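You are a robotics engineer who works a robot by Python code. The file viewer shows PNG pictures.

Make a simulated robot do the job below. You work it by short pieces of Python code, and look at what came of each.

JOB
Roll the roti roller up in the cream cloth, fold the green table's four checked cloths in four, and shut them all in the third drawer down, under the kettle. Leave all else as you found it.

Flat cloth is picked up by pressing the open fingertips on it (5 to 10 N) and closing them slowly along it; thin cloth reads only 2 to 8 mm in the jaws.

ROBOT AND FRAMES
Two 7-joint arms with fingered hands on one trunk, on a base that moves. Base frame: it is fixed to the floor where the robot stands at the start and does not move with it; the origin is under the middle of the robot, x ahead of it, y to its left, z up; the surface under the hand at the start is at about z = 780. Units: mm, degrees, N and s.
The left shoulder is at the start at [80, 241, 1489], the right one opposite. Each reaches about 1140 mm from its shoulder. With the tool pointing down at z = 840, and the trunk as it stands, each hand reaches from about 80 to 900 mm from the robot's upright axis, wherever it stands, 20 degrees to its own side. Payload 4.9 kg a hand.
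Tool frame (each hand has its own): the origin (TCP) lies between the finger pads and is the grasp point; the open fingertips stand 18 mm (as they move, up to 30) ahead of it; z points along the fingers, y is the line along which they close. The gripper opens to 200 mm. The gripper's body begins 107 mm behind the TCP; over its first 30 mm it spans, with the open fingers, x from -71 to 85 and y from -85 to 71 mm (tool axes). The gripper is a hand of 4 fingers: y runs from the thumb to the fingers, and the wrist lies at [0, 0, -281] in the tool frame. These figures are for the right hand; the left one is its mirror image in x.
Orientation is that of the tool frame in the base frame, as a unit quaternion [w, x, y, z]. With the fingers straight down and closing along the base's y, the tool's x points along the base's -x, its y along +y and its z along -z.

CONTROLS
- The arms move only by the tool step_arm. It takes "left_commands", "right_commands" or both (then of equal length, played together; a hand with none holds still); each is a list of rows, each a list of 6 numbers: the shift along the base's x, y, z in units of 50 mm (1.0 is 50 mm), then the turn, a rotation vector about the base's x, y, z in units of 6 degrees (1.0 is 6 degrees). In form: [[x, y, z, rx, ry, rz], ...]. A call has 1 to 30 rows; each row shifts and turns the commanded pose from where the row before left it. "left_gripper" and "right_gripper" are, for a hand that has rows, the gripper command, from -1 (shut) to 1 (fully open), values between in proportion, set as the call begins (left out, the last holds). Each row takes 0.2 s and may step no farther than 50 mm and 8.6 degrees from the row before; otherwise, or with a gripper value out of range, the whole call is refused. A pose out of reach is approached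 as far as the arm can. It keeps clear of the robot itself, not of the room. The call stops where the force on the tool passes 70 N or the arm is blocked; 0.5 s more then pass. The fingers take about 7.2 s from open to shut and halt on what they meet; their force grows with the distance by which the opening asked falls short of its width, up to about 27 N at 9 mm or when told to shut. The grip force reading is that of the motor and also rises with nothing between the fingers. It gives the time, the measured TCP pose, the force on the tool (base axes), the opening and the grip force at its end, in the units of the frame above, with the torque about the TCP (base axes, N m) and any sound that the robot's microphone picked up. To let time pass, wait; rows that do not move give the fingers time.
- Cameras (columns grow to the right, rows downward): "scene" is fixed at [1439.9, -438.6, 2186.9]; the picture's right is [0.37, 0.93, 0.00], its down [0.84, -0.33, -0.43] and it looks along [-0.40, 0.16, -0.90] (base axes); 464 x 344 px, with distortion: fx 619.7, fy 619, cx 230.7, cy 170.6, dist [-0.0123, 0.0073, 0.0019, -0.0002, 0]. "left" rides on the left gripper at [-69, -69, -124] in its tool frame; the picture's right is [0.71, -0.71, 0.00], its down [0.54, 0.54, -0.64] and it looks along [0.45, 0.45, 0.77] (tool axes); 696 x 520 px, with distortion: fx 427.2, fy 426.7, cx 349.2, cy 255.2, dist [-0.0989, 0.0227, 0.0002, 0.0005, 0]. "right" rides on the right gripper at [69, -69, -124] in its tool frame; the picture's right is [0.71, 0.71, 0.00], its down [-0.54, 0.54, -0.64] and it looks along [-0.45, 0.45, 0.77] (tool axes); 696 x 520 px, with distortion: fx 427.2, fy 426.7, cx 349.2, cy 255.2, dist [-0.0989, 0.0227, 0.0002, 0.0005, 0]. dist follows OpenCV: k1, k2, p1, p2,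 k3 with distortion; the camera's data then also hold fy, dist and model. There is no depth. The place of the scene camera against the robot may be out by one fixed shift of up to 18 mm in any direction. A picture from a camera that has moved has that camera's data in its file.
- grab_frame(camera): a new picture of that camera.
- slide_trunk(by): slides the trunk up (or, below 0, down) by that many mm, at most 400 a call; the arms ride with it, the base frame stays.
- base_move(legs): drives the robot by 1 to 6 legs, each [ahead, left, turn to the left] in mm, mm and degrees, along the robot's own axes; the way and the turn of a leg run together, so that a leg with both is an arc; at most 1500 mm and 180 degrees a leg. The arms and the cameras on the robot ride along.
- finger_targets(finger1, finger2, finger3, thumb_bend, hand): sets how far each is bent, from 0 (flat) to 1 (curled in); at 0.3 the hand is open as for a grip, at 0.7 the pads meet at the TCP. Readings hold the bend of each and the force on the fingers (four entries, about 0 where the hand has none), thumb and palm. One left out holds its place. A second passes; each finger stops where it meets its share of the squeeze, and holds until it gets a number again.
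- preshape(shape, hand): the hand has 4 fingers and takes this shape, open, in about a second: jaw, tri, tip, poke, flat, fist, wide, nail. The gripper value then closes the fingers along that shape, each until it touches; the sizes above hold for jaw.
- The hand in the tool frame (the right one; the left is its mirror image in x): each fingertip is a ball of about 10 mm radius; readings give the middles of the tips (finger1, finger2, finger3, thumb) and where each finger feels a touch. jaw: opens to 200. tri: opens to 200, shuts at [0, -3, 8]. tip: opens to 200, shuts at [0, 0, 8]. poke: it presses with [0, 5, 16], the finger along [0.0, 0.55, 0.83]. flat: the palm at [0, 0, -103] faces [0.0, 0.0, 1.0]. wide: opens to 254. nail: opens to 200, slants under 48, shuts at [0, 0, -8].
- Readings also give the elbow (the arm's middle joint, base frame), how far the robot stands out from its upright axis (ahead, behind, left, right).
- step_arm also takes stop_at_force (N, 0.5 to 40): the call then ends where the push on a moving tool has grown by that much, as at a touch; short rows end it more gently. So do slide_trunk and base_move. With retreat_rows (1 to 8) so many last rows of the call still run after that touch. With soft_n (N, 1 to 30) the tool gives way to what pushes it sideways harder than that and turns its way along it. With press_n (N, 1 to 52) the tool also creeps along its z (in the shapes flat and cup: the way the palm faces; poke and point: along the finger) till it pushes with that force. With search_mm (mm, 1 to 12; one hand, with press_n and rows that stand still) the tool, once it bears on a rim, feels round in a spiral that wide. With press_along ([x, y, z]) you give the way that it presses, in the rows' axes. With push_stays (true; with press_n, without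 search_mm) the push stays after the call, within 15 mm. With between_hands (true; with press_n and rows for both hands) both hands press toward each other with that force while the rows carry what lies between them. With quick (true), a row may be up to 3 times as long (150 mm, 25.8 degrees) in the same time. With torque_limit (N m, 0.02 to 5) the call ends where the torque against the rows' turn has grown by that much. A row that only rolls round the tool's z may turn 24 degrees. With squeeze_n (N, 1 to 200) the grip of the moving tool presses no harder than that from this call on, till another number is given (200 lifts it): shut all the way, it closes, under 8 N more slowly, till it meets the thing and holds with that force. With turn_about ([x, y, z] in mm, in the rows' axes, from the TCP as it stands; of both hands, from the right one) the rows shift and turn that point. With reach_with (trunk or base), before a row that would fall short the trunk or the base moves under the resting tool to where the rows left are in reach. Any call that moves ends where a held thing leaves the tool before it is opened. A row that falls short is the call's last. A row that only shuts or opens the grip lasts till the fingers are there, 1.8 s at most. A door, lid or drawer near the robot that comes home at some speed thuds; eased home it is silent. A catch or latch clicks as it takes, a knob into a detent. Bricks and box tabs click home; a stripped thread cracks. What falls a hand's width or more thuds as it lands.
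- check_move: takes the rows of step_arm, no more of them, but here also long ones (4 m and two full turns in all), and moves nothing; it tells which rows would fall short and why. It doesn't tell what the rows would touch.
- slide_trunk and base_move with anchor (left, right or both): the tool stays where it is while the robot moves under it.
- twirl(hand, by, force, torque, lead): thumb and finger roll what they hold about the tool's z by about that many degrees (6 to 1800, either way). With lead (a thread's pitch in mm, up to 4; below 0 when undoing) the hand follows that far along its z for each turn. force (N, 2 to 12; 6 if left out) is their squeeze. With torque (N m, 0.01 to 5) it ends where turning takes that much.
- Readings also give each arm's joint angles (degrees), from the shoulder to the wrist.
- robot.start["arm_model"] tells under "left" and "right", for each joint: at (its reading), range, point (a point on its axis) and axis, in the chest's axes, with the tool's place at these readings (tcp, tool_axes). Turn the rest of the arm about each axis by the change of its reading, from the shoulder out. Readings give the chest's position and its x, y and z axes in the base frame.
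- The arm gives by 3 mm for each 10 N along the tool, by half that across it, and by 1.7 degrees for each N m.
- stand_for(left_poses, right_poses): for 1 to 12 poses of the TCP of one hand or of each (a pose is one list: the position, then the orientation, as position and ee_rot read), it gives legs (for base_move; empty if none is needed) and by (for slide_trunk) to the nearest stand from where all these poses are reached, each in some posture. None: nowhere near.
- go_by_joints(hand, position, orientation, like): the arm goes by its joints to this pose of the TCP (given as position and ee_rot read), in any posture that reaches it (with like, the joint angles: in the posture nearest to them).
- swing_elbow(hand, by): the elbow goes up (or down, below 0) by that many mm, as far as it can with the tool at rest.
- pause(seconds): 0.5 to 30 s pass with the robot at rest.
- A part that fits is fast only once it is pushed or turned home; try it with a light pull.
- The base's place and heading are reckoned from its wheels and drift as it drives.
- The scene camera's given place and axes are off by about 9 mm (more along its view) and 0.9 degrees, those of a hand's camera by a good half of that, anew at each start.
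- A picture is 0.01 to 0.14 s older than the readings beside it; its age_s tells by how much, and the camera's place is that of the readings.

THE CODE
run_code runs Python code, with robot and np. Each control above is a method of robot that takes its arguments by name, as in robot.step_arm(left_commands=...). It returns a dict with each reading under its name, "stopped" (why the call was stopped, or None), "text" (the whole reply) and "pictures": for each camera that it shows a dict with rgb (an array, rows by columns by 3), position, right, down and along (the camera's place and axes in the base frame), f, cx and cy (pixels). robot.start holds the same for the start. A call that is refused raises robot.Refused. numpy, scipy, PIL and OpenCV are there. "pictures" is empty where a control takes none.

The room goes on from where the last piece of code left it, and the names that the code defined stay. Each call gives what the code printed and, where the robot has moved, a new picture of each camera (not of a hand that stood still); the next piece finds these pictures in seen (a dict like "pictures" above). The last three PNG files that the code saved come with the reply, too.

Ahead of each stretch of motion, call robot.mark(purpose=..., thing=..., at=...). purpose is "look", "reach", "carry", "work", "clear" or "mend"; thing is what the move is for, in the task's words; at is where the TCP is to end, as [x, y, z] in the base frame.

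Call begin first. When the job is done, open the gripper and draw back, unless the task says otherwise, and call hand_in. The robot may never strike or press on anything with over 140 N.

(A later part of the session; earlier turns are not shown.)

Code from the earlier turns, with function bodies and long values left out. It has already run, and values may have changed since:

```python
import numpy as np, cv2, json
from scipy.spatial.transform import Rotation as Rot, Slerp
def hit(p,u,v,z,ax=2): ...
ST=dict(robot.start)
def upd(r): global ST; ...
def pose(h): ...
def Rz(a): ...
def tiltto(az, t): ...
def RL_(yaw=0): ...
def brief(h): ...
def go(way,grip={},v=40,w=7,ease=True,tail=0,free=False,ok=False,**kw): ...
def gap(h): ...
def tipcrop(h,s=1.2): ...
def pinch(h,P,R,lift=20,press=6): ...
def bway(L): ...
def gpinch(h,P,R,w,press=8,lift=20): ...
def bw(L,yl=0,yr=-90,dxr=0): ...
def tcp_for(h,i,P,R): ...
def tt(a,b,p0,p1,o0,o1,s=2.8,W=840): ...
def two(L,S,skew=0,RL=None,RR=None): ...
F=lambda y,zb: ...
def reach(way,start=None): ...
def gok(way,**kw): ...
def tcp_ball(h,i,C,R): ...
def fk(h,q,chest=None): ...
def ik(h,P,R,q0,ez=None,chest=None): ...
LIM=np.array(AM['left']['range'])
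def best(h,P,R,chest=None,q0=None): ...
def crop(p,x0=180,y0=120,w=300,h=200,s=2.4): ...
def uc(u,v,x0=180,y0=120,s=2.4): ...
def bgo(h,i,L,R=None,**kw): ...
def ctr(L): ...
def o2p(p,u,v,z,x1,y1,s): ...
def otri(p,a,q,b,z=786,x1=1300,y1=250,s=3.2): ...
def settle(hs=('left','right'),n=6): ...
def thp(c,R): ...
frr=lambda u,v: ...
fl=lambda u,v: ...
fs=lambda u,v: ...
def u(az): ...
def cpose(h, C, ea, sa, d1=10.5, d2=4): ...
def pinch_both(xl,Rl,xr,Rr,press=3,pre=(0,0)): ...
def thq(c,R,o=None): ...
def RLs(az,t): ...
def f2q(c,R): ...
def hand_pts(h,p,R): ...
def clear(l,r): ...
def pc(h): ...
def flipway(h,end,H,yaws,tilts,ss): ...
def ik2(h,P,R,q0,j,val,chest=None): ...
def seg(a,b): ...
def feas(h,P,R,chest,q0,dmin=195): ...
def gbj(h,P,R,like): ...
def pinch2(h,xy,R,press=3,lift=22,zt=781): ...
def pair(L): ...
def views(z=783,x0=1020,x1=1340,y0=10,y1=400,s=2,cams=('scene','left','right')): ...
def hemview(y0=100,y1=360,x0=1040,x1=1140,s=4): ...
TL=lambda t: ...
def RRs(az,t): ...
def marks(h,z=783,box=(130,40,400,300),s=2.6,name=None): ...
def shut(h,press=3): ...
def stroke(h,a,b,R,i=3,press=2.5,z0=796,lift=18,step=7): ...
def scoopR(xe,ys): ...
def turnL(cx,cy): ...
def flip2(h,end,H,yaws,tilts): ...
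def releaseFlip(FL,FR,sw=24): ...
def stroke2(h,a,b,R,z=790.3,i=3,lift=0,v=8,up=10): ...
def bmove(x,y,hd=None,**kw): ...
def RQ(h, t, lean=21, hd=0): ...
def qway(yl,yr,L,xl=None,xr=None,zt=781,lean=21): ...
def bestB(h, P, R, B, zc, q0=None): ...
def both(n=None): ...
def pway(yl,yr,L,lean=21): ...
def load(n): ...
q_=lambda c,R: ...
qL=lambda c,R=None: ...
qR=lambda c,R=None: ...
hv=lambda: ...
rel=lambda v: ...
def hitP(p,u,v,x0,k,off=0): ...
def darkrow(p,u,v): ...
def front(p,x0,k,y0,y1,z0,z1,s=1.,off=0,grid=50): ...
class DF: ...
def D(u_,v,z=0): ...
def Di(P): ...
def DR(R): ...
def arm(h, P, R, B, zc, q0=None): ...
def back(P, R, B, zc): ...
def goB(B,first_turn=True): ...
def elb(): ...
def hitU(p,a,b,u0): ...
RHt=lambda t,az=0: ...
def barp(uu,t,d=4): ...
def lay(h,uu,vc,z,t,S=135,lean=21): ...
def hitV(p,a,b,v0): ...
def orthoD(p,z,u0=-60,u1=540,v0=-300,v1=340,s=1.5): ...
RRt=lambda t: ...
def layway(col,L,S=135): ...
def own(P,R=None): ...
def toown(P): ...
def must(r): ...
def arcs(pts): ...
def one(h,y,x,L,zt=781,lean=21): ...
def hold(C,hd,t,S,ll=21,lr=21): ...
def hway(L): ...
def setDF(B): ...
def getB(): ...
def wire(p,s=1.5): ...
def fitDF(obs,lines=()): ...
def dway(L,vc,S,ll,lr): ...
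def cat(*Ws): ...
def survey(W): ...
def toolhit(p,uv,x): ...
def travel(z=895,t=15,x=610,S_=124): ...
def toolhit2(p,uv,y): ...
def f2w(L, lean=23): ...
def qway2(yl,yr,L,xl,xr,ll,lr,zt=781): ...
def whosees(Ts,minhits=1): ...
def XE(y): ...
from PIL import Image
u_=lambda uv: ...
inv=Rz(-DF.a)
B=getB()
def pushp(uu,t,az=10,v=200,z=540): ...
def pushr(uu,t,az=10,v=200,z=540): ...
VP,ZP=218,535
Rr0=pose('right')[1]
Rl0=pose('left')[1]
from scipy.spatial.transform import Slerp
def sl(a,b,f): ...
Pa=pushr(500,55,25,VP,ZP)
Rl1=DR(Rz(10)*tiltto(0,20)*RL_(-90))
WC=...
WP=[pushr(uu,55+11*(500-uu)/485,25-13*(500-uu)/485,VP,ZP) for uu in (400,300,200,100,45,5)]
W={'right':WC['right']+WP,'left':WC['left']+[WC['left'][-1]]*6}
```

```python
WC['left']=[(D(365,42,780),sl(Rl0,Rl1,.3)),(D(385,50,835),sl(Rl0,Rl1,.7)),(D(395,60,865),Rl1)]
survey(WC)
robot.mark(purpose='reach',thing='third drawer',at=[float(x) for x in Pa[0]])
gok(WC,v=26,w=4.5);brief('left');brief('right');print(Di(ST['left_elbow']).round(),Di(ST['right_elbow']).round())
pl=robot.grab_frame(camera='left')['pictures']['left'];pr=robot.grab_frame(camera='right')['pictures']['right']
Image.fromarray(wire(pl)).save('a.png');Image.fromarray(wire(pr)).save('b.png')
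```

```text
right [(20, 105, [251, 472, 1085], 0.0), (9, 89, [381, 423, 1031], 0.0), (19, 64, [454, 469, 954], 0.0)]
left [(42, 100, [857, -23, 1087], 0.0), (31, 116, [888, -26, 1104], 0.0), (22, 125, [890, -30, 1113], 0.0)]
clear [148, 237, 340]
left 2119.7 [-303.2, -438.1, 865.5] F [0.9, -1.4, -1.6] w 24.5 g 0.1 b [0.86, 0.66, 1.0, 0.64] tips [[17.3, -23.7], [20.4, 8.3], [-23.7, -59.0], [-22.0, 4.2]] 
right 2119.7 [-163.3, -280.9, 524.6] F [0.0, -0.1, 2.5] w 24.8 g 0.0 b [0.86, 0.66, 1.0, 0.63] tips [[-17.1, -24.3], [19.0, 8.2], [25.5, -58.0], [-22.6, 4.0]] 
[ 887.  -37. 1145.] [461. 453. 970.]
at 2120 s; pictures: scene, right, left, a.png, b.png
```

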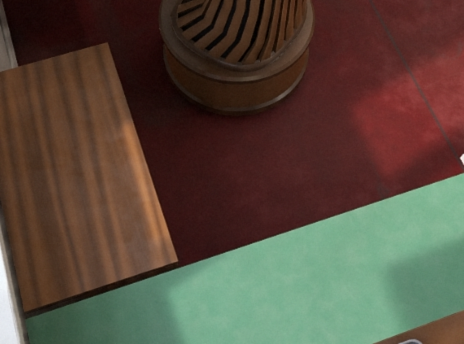

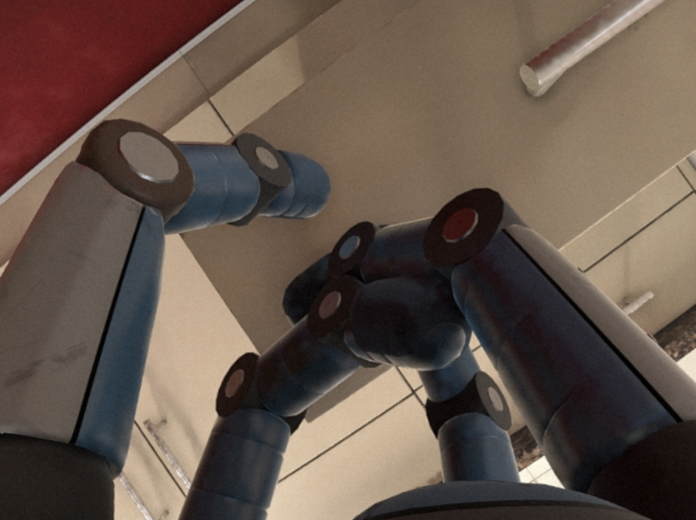

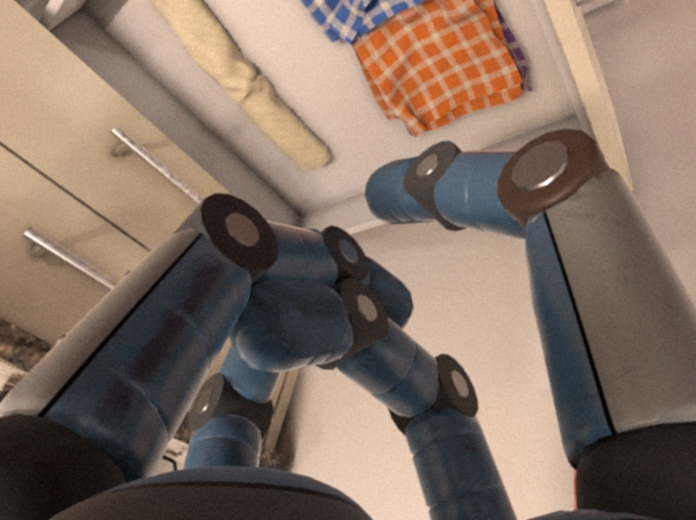

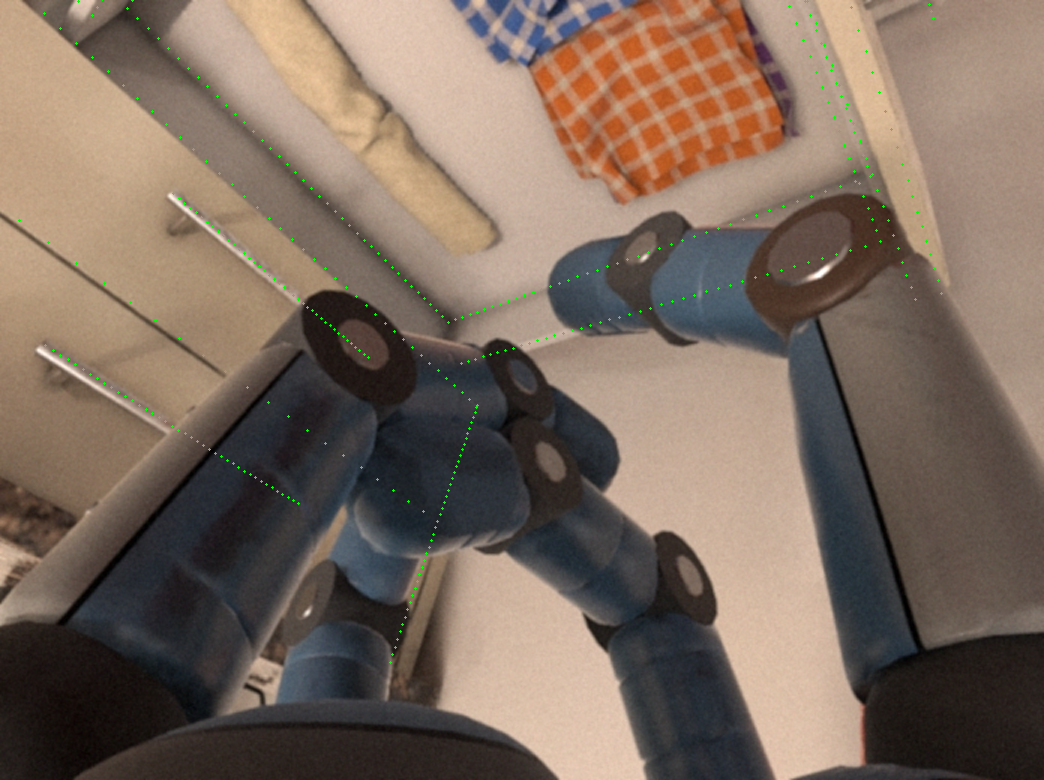

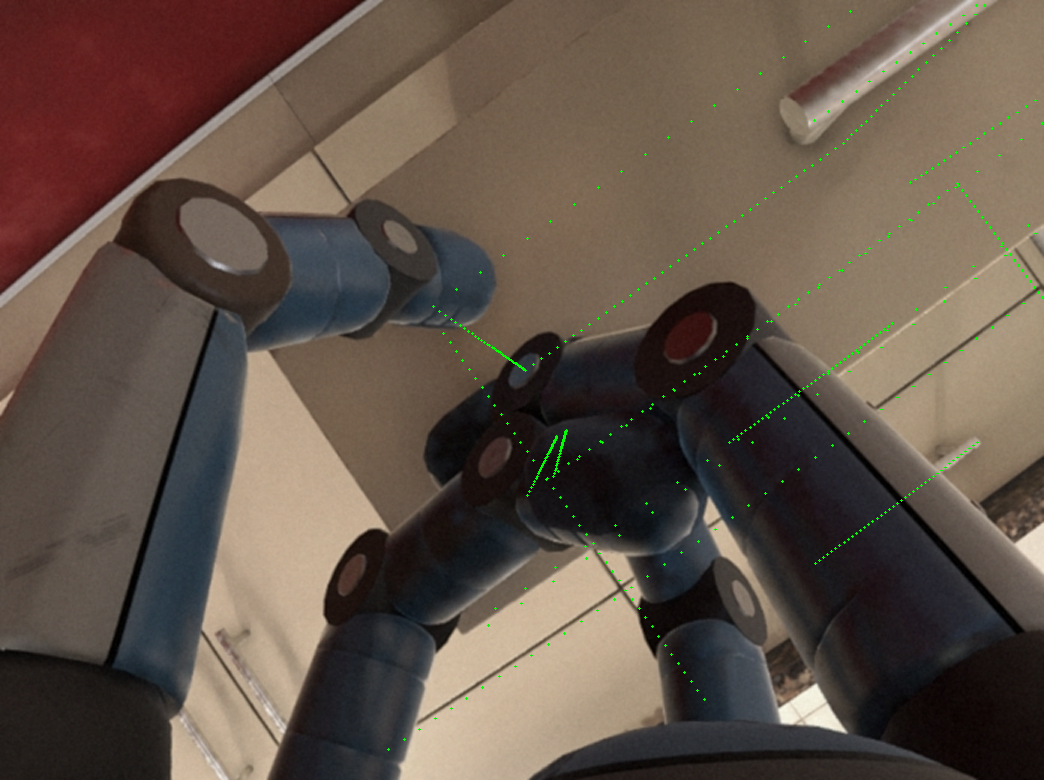

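```python
def PP(uu): return pushr(uu,55+11*(500-uu)/485,25-13*(500-uu)/485,VP,ZP)
def rowsto(h,L):
    p,R=pose(h);out=[]
    for q,Rq in L:
        out.append([float(x) for x in np.concatenate([(q-p)/50,np.degrees((Rq*R.inv()).as_rotvec())/6])]);p,R=q,Rq
    return out
st=[5,7,7,7,8,10,13,16,19]+[22]*13+[20,17,14,11,9,6]
us=500-np.cumsum(st);print(us[-1])
rows=rowsto('right',[PP(x) for x in us])
print(robot.check_move(right_commands=rows)['text'][:200])
robot.mark(purpose='work',thing='third drawer',at=[float(x) for x in PP(15)[0]])
r=upd(robot.step_arm(right_commands=rows,left_commands=[[0.]*6]*len(rows),left_gripper=1.0))
print(r['text'])
```

```text
45
every row is in reach
right fingertips at the last pose, as now bent (base frame): [[-600.0, -238.0, 532.0], [-634.0, -261.0, 537.0], [-562.0, -274.0, 546.0], [-612.0, -257.0, 499.0]]
clock: 2126.5
left_position: [-303.5, -437.4, 865.3]
left_ee_rot: [0.131, 0.735, -0.655, -0.114]
left_wrist_force: [0.5, -0.6, -1.2]
left_ft_torque: [0.35, -0.13, 0.05]
left_width: 199.1
left_grasp_force: 0.1
left_shape: tip
left_bend: [0.0, 0.3, 0.0, 0.3]
left_finger forces: [0.1, 0.0, 0.1, 0.0, 0.0, 0.0]
left_fingertips: [[-146.0, 0.4, -12.7], [0.1, 110.5, 7.6], [146.0, 1.2, -13.1], [0.1, -109.3, 8.8]]
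left_joint angles: [68.7, 73.2, -102.2, 125.8, 58.1, -73.5, 33.5]
left_elbow: [184.0, -563.0, 1145.0]
right_position: [-615.7, -257.0, 520.5]
right_ee_rot: [0.411, 0.645, -0.544, -0.345]
right_wrist_force: [5.1, 1.5, 1.0]
right_ft_torque: [0.34, -0.26, -0.27]
right_width: 25.6
right_grasp_force: 2.9
right_shape: fingers
right_bend: [0.86, 0.65, 1.0, 0.64]
right_finger forces: [0.0, 4.6, 0.1, 0.0, 0.0, 0.0]
right_fingertips: [[-17.1, -0.3, -24.3], [1.4, 21.8, 7.9], [25.5, 0.2, -58.0], [-0.1, -23.0, 4.4]]
right_touch: [-, [-4.4, 20.2, 19.1], -, -]
right_joint angles: [-1.8, 46.9, -120.8, 43.5, -1.0, -71.0, 136.2]
right_elbow: [-367.0, 54.0, 961.0]
left joints allow a turn about the tool's z of: [260.0, -180.0]
right joints allow a turn about the tool's z of: [40.0, -320.0]
trunk travel left (down, up): [-300.0, 540.0]
robot x, y, heading: [67.5, 105.4, -146.7]
stands out: [800.0, 300.0, 710.0, 320.0]
chest position: [64.4, 102.0, 1281.8]
chest axes: [[-0.8335, -0.5524, -0.004], [0.5525, -0.8335, -0.0018], [-0.0023, -0.0037, 1.0]]
stops so far: 2
at 2127 s; pictures: scene, right, left
```

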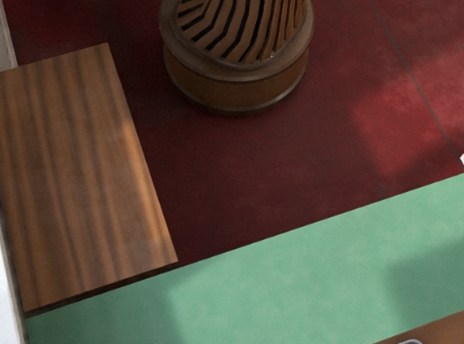

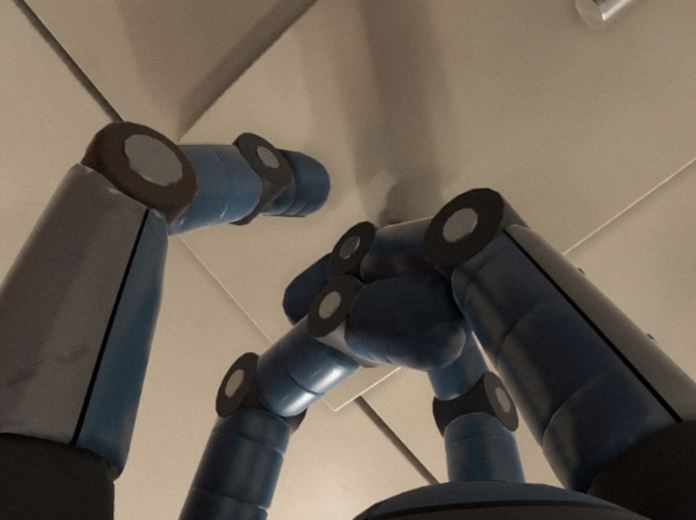

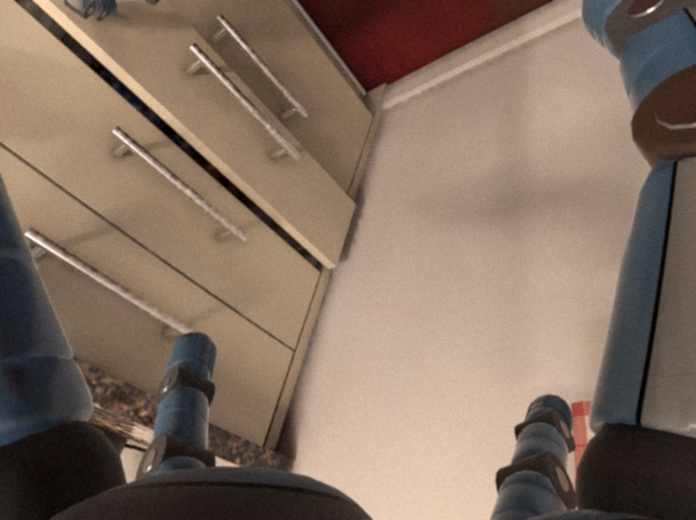

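```python
us=45-np.cumsum([4,4,4,4,4,3,3,3,2.5,2.5,2,2,2,2,2])
rows=rowsto('right',[PP(x) for x in us])
r=upd(robot.step_arm(right_commands=rows,stop_at_force=8))
print(r['stopped'],[l for l in r['text'].split('\n') if 'sound' in l or 'heard' in l or 'click' in l or 'thud' in l]);brief('right');print(ST['right_finger forces'])
p,R=pose('right');print(Di(p+R.apply(ST['right_fingertips'][1])).round(1))
pl=robot.grab_frame(camera='left')['pictures']['left']
Image.fromarray(cv2.resize(pl['rgb'][:400,:480],None,fx=2.2,fy=2.2,interpolation=cv2.INTER_CUBIC)).save('a.png')
```

```text
stopped in row 15 (right hand): the force on the tool changed by as much as was asked; the commanded pose now lies on the row's line, as far along as the tool got ['heard: click']
right 2130.4 [-658.4, -258.7, 521.2] F [1.8, -1.3, 0.3] w 25.6 g 1.3 b [0.86, 0.71, 1.0, 0.64] tips [[-17.1, -24.3], [11.0, 4.1], [25.5, -58.0], [-23.0, 4.4]] stopped in row 15 (right hand): the force on the tool changed by as much as was asked; the commanded pose now lies on the row's line, as far along as the tool got
[0.0, 2.4, 0.0, 0.0, 0.1, 0.0]
[ 21.3 220.7 529.7]
at 2130 s; pictures: scene, right, a.png
```

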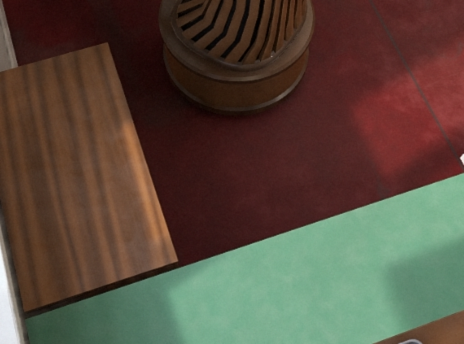

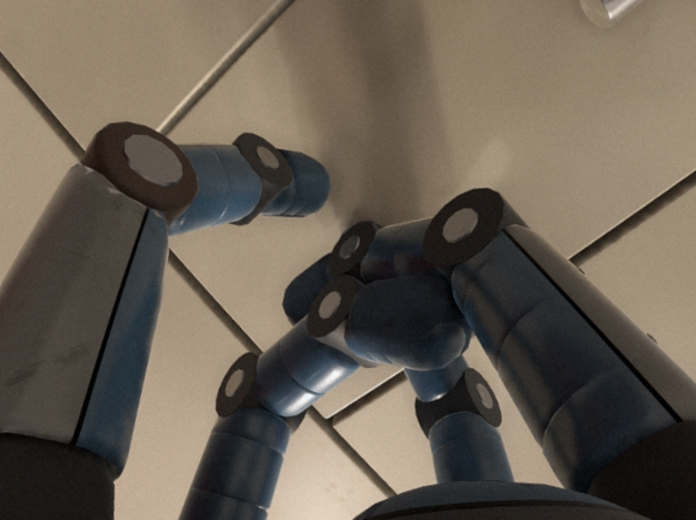

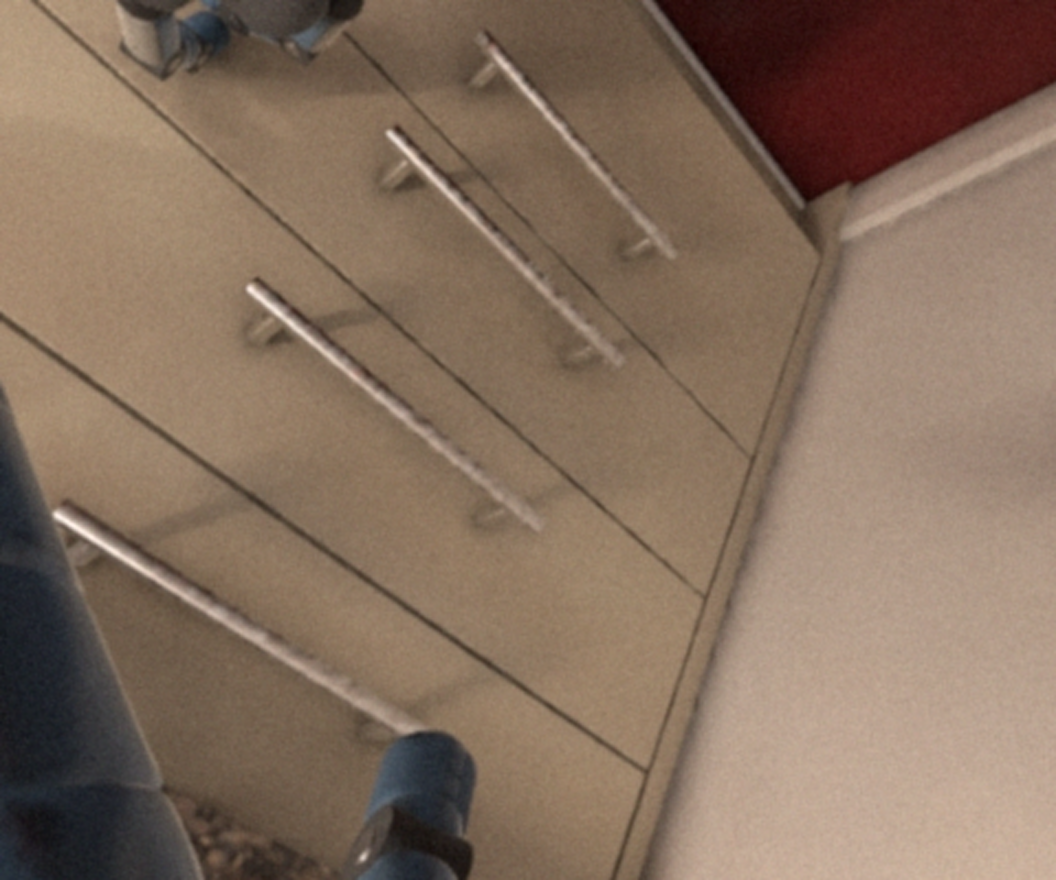

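```python
Pb=pushr(85,64,14,VP+8,ZP+15);Pe=(D(290,340,720),RHt(48,20))
print(reach({'right':[Pb,Pe]}));survey({'right':[Pb,Pe],'left':[pose('left')]*2})
robot.mark(purpose='clear',thing='third drawer',at=[float(x) for x in Pe[0]])
gok({'right':[Pb]},v=22,w=3,ease=False)
go({'right':[Pe]},grip={'right':200},v=18,w=3,free=True)
brief('right');brief('left');print(ST['right_width'],ST['left_width'])
pl=robot.grab_frame(camera='left')['pictures']['left']
```

```text
True
right [(30, 54, [289, 575, 953], 0.0), (18, 117, [363, 805, 866], 0.0)]
left [(22, 125, [886, -40, 1140], 0.0), (22, 125, [886, -39, 1137], 0.0)]
clear [366, 236]
right 2135.4 [-391.9, -153.7, 720.9] F [-1.6, -1.2, -0.9] w 199.4 g 0.0 b [0.3, 0.3, 0.3, 0.3] tips [[109.7, 8.4], [109.9, 8.0], [-110.4, 7.8], [-109.9, 7.6]] 
left 2135.4 [-303.3, -438.0, 865.1] F [1.4, 0.2, -1.0] w 199.1 g 0.1 b [0.0, 0.3, 0.0, 0.3] tips [[-146.0, -12.7], [110.5, 7.6], [146.0, -13.1], [-109.3, 8.8]] 
199.4 199.1
at 2135 s; pictures: scene, right
```

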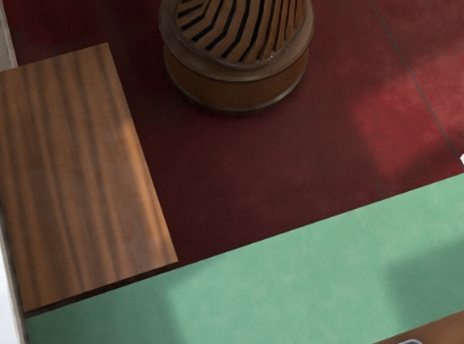

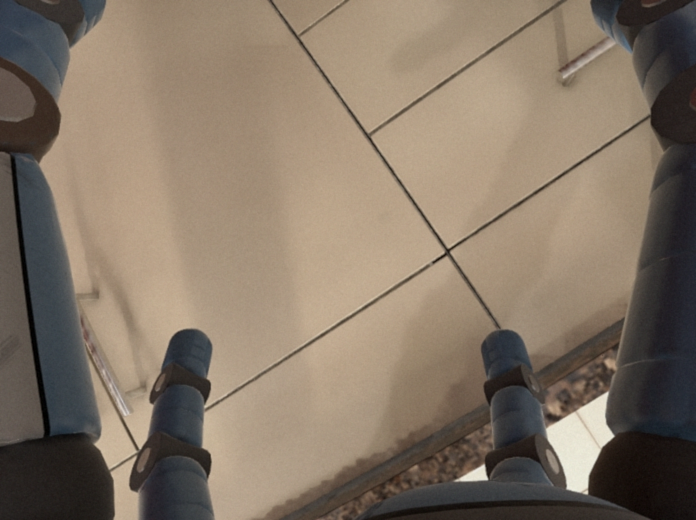

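```python
pl=robot.grab_frame(camera='left')['pictures']['left'];Image.fromarray(pl['rgb']).save('a.png')
for uv in ((178,59),(281,164)): print(Di(hit(pl,*uv,514.5)).round())
```

```text
[ 52. 120. 514.]
[ 54. -77. 514.]
at 2135 s; pictures: a.png
```

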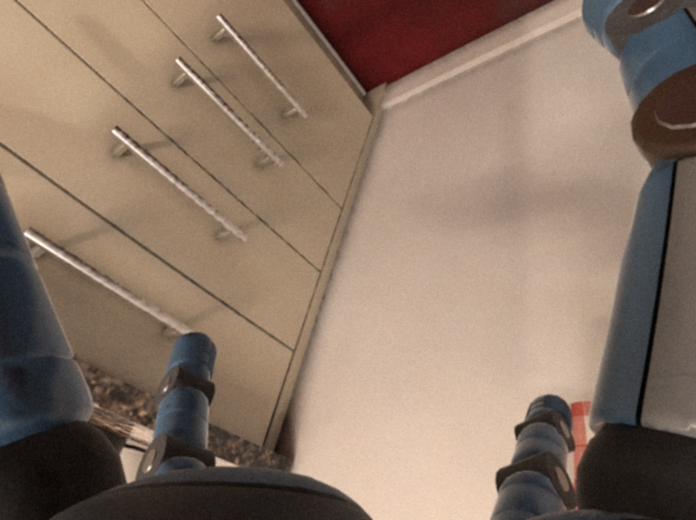

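Request:
hand_in()

```text
Handed in.
```

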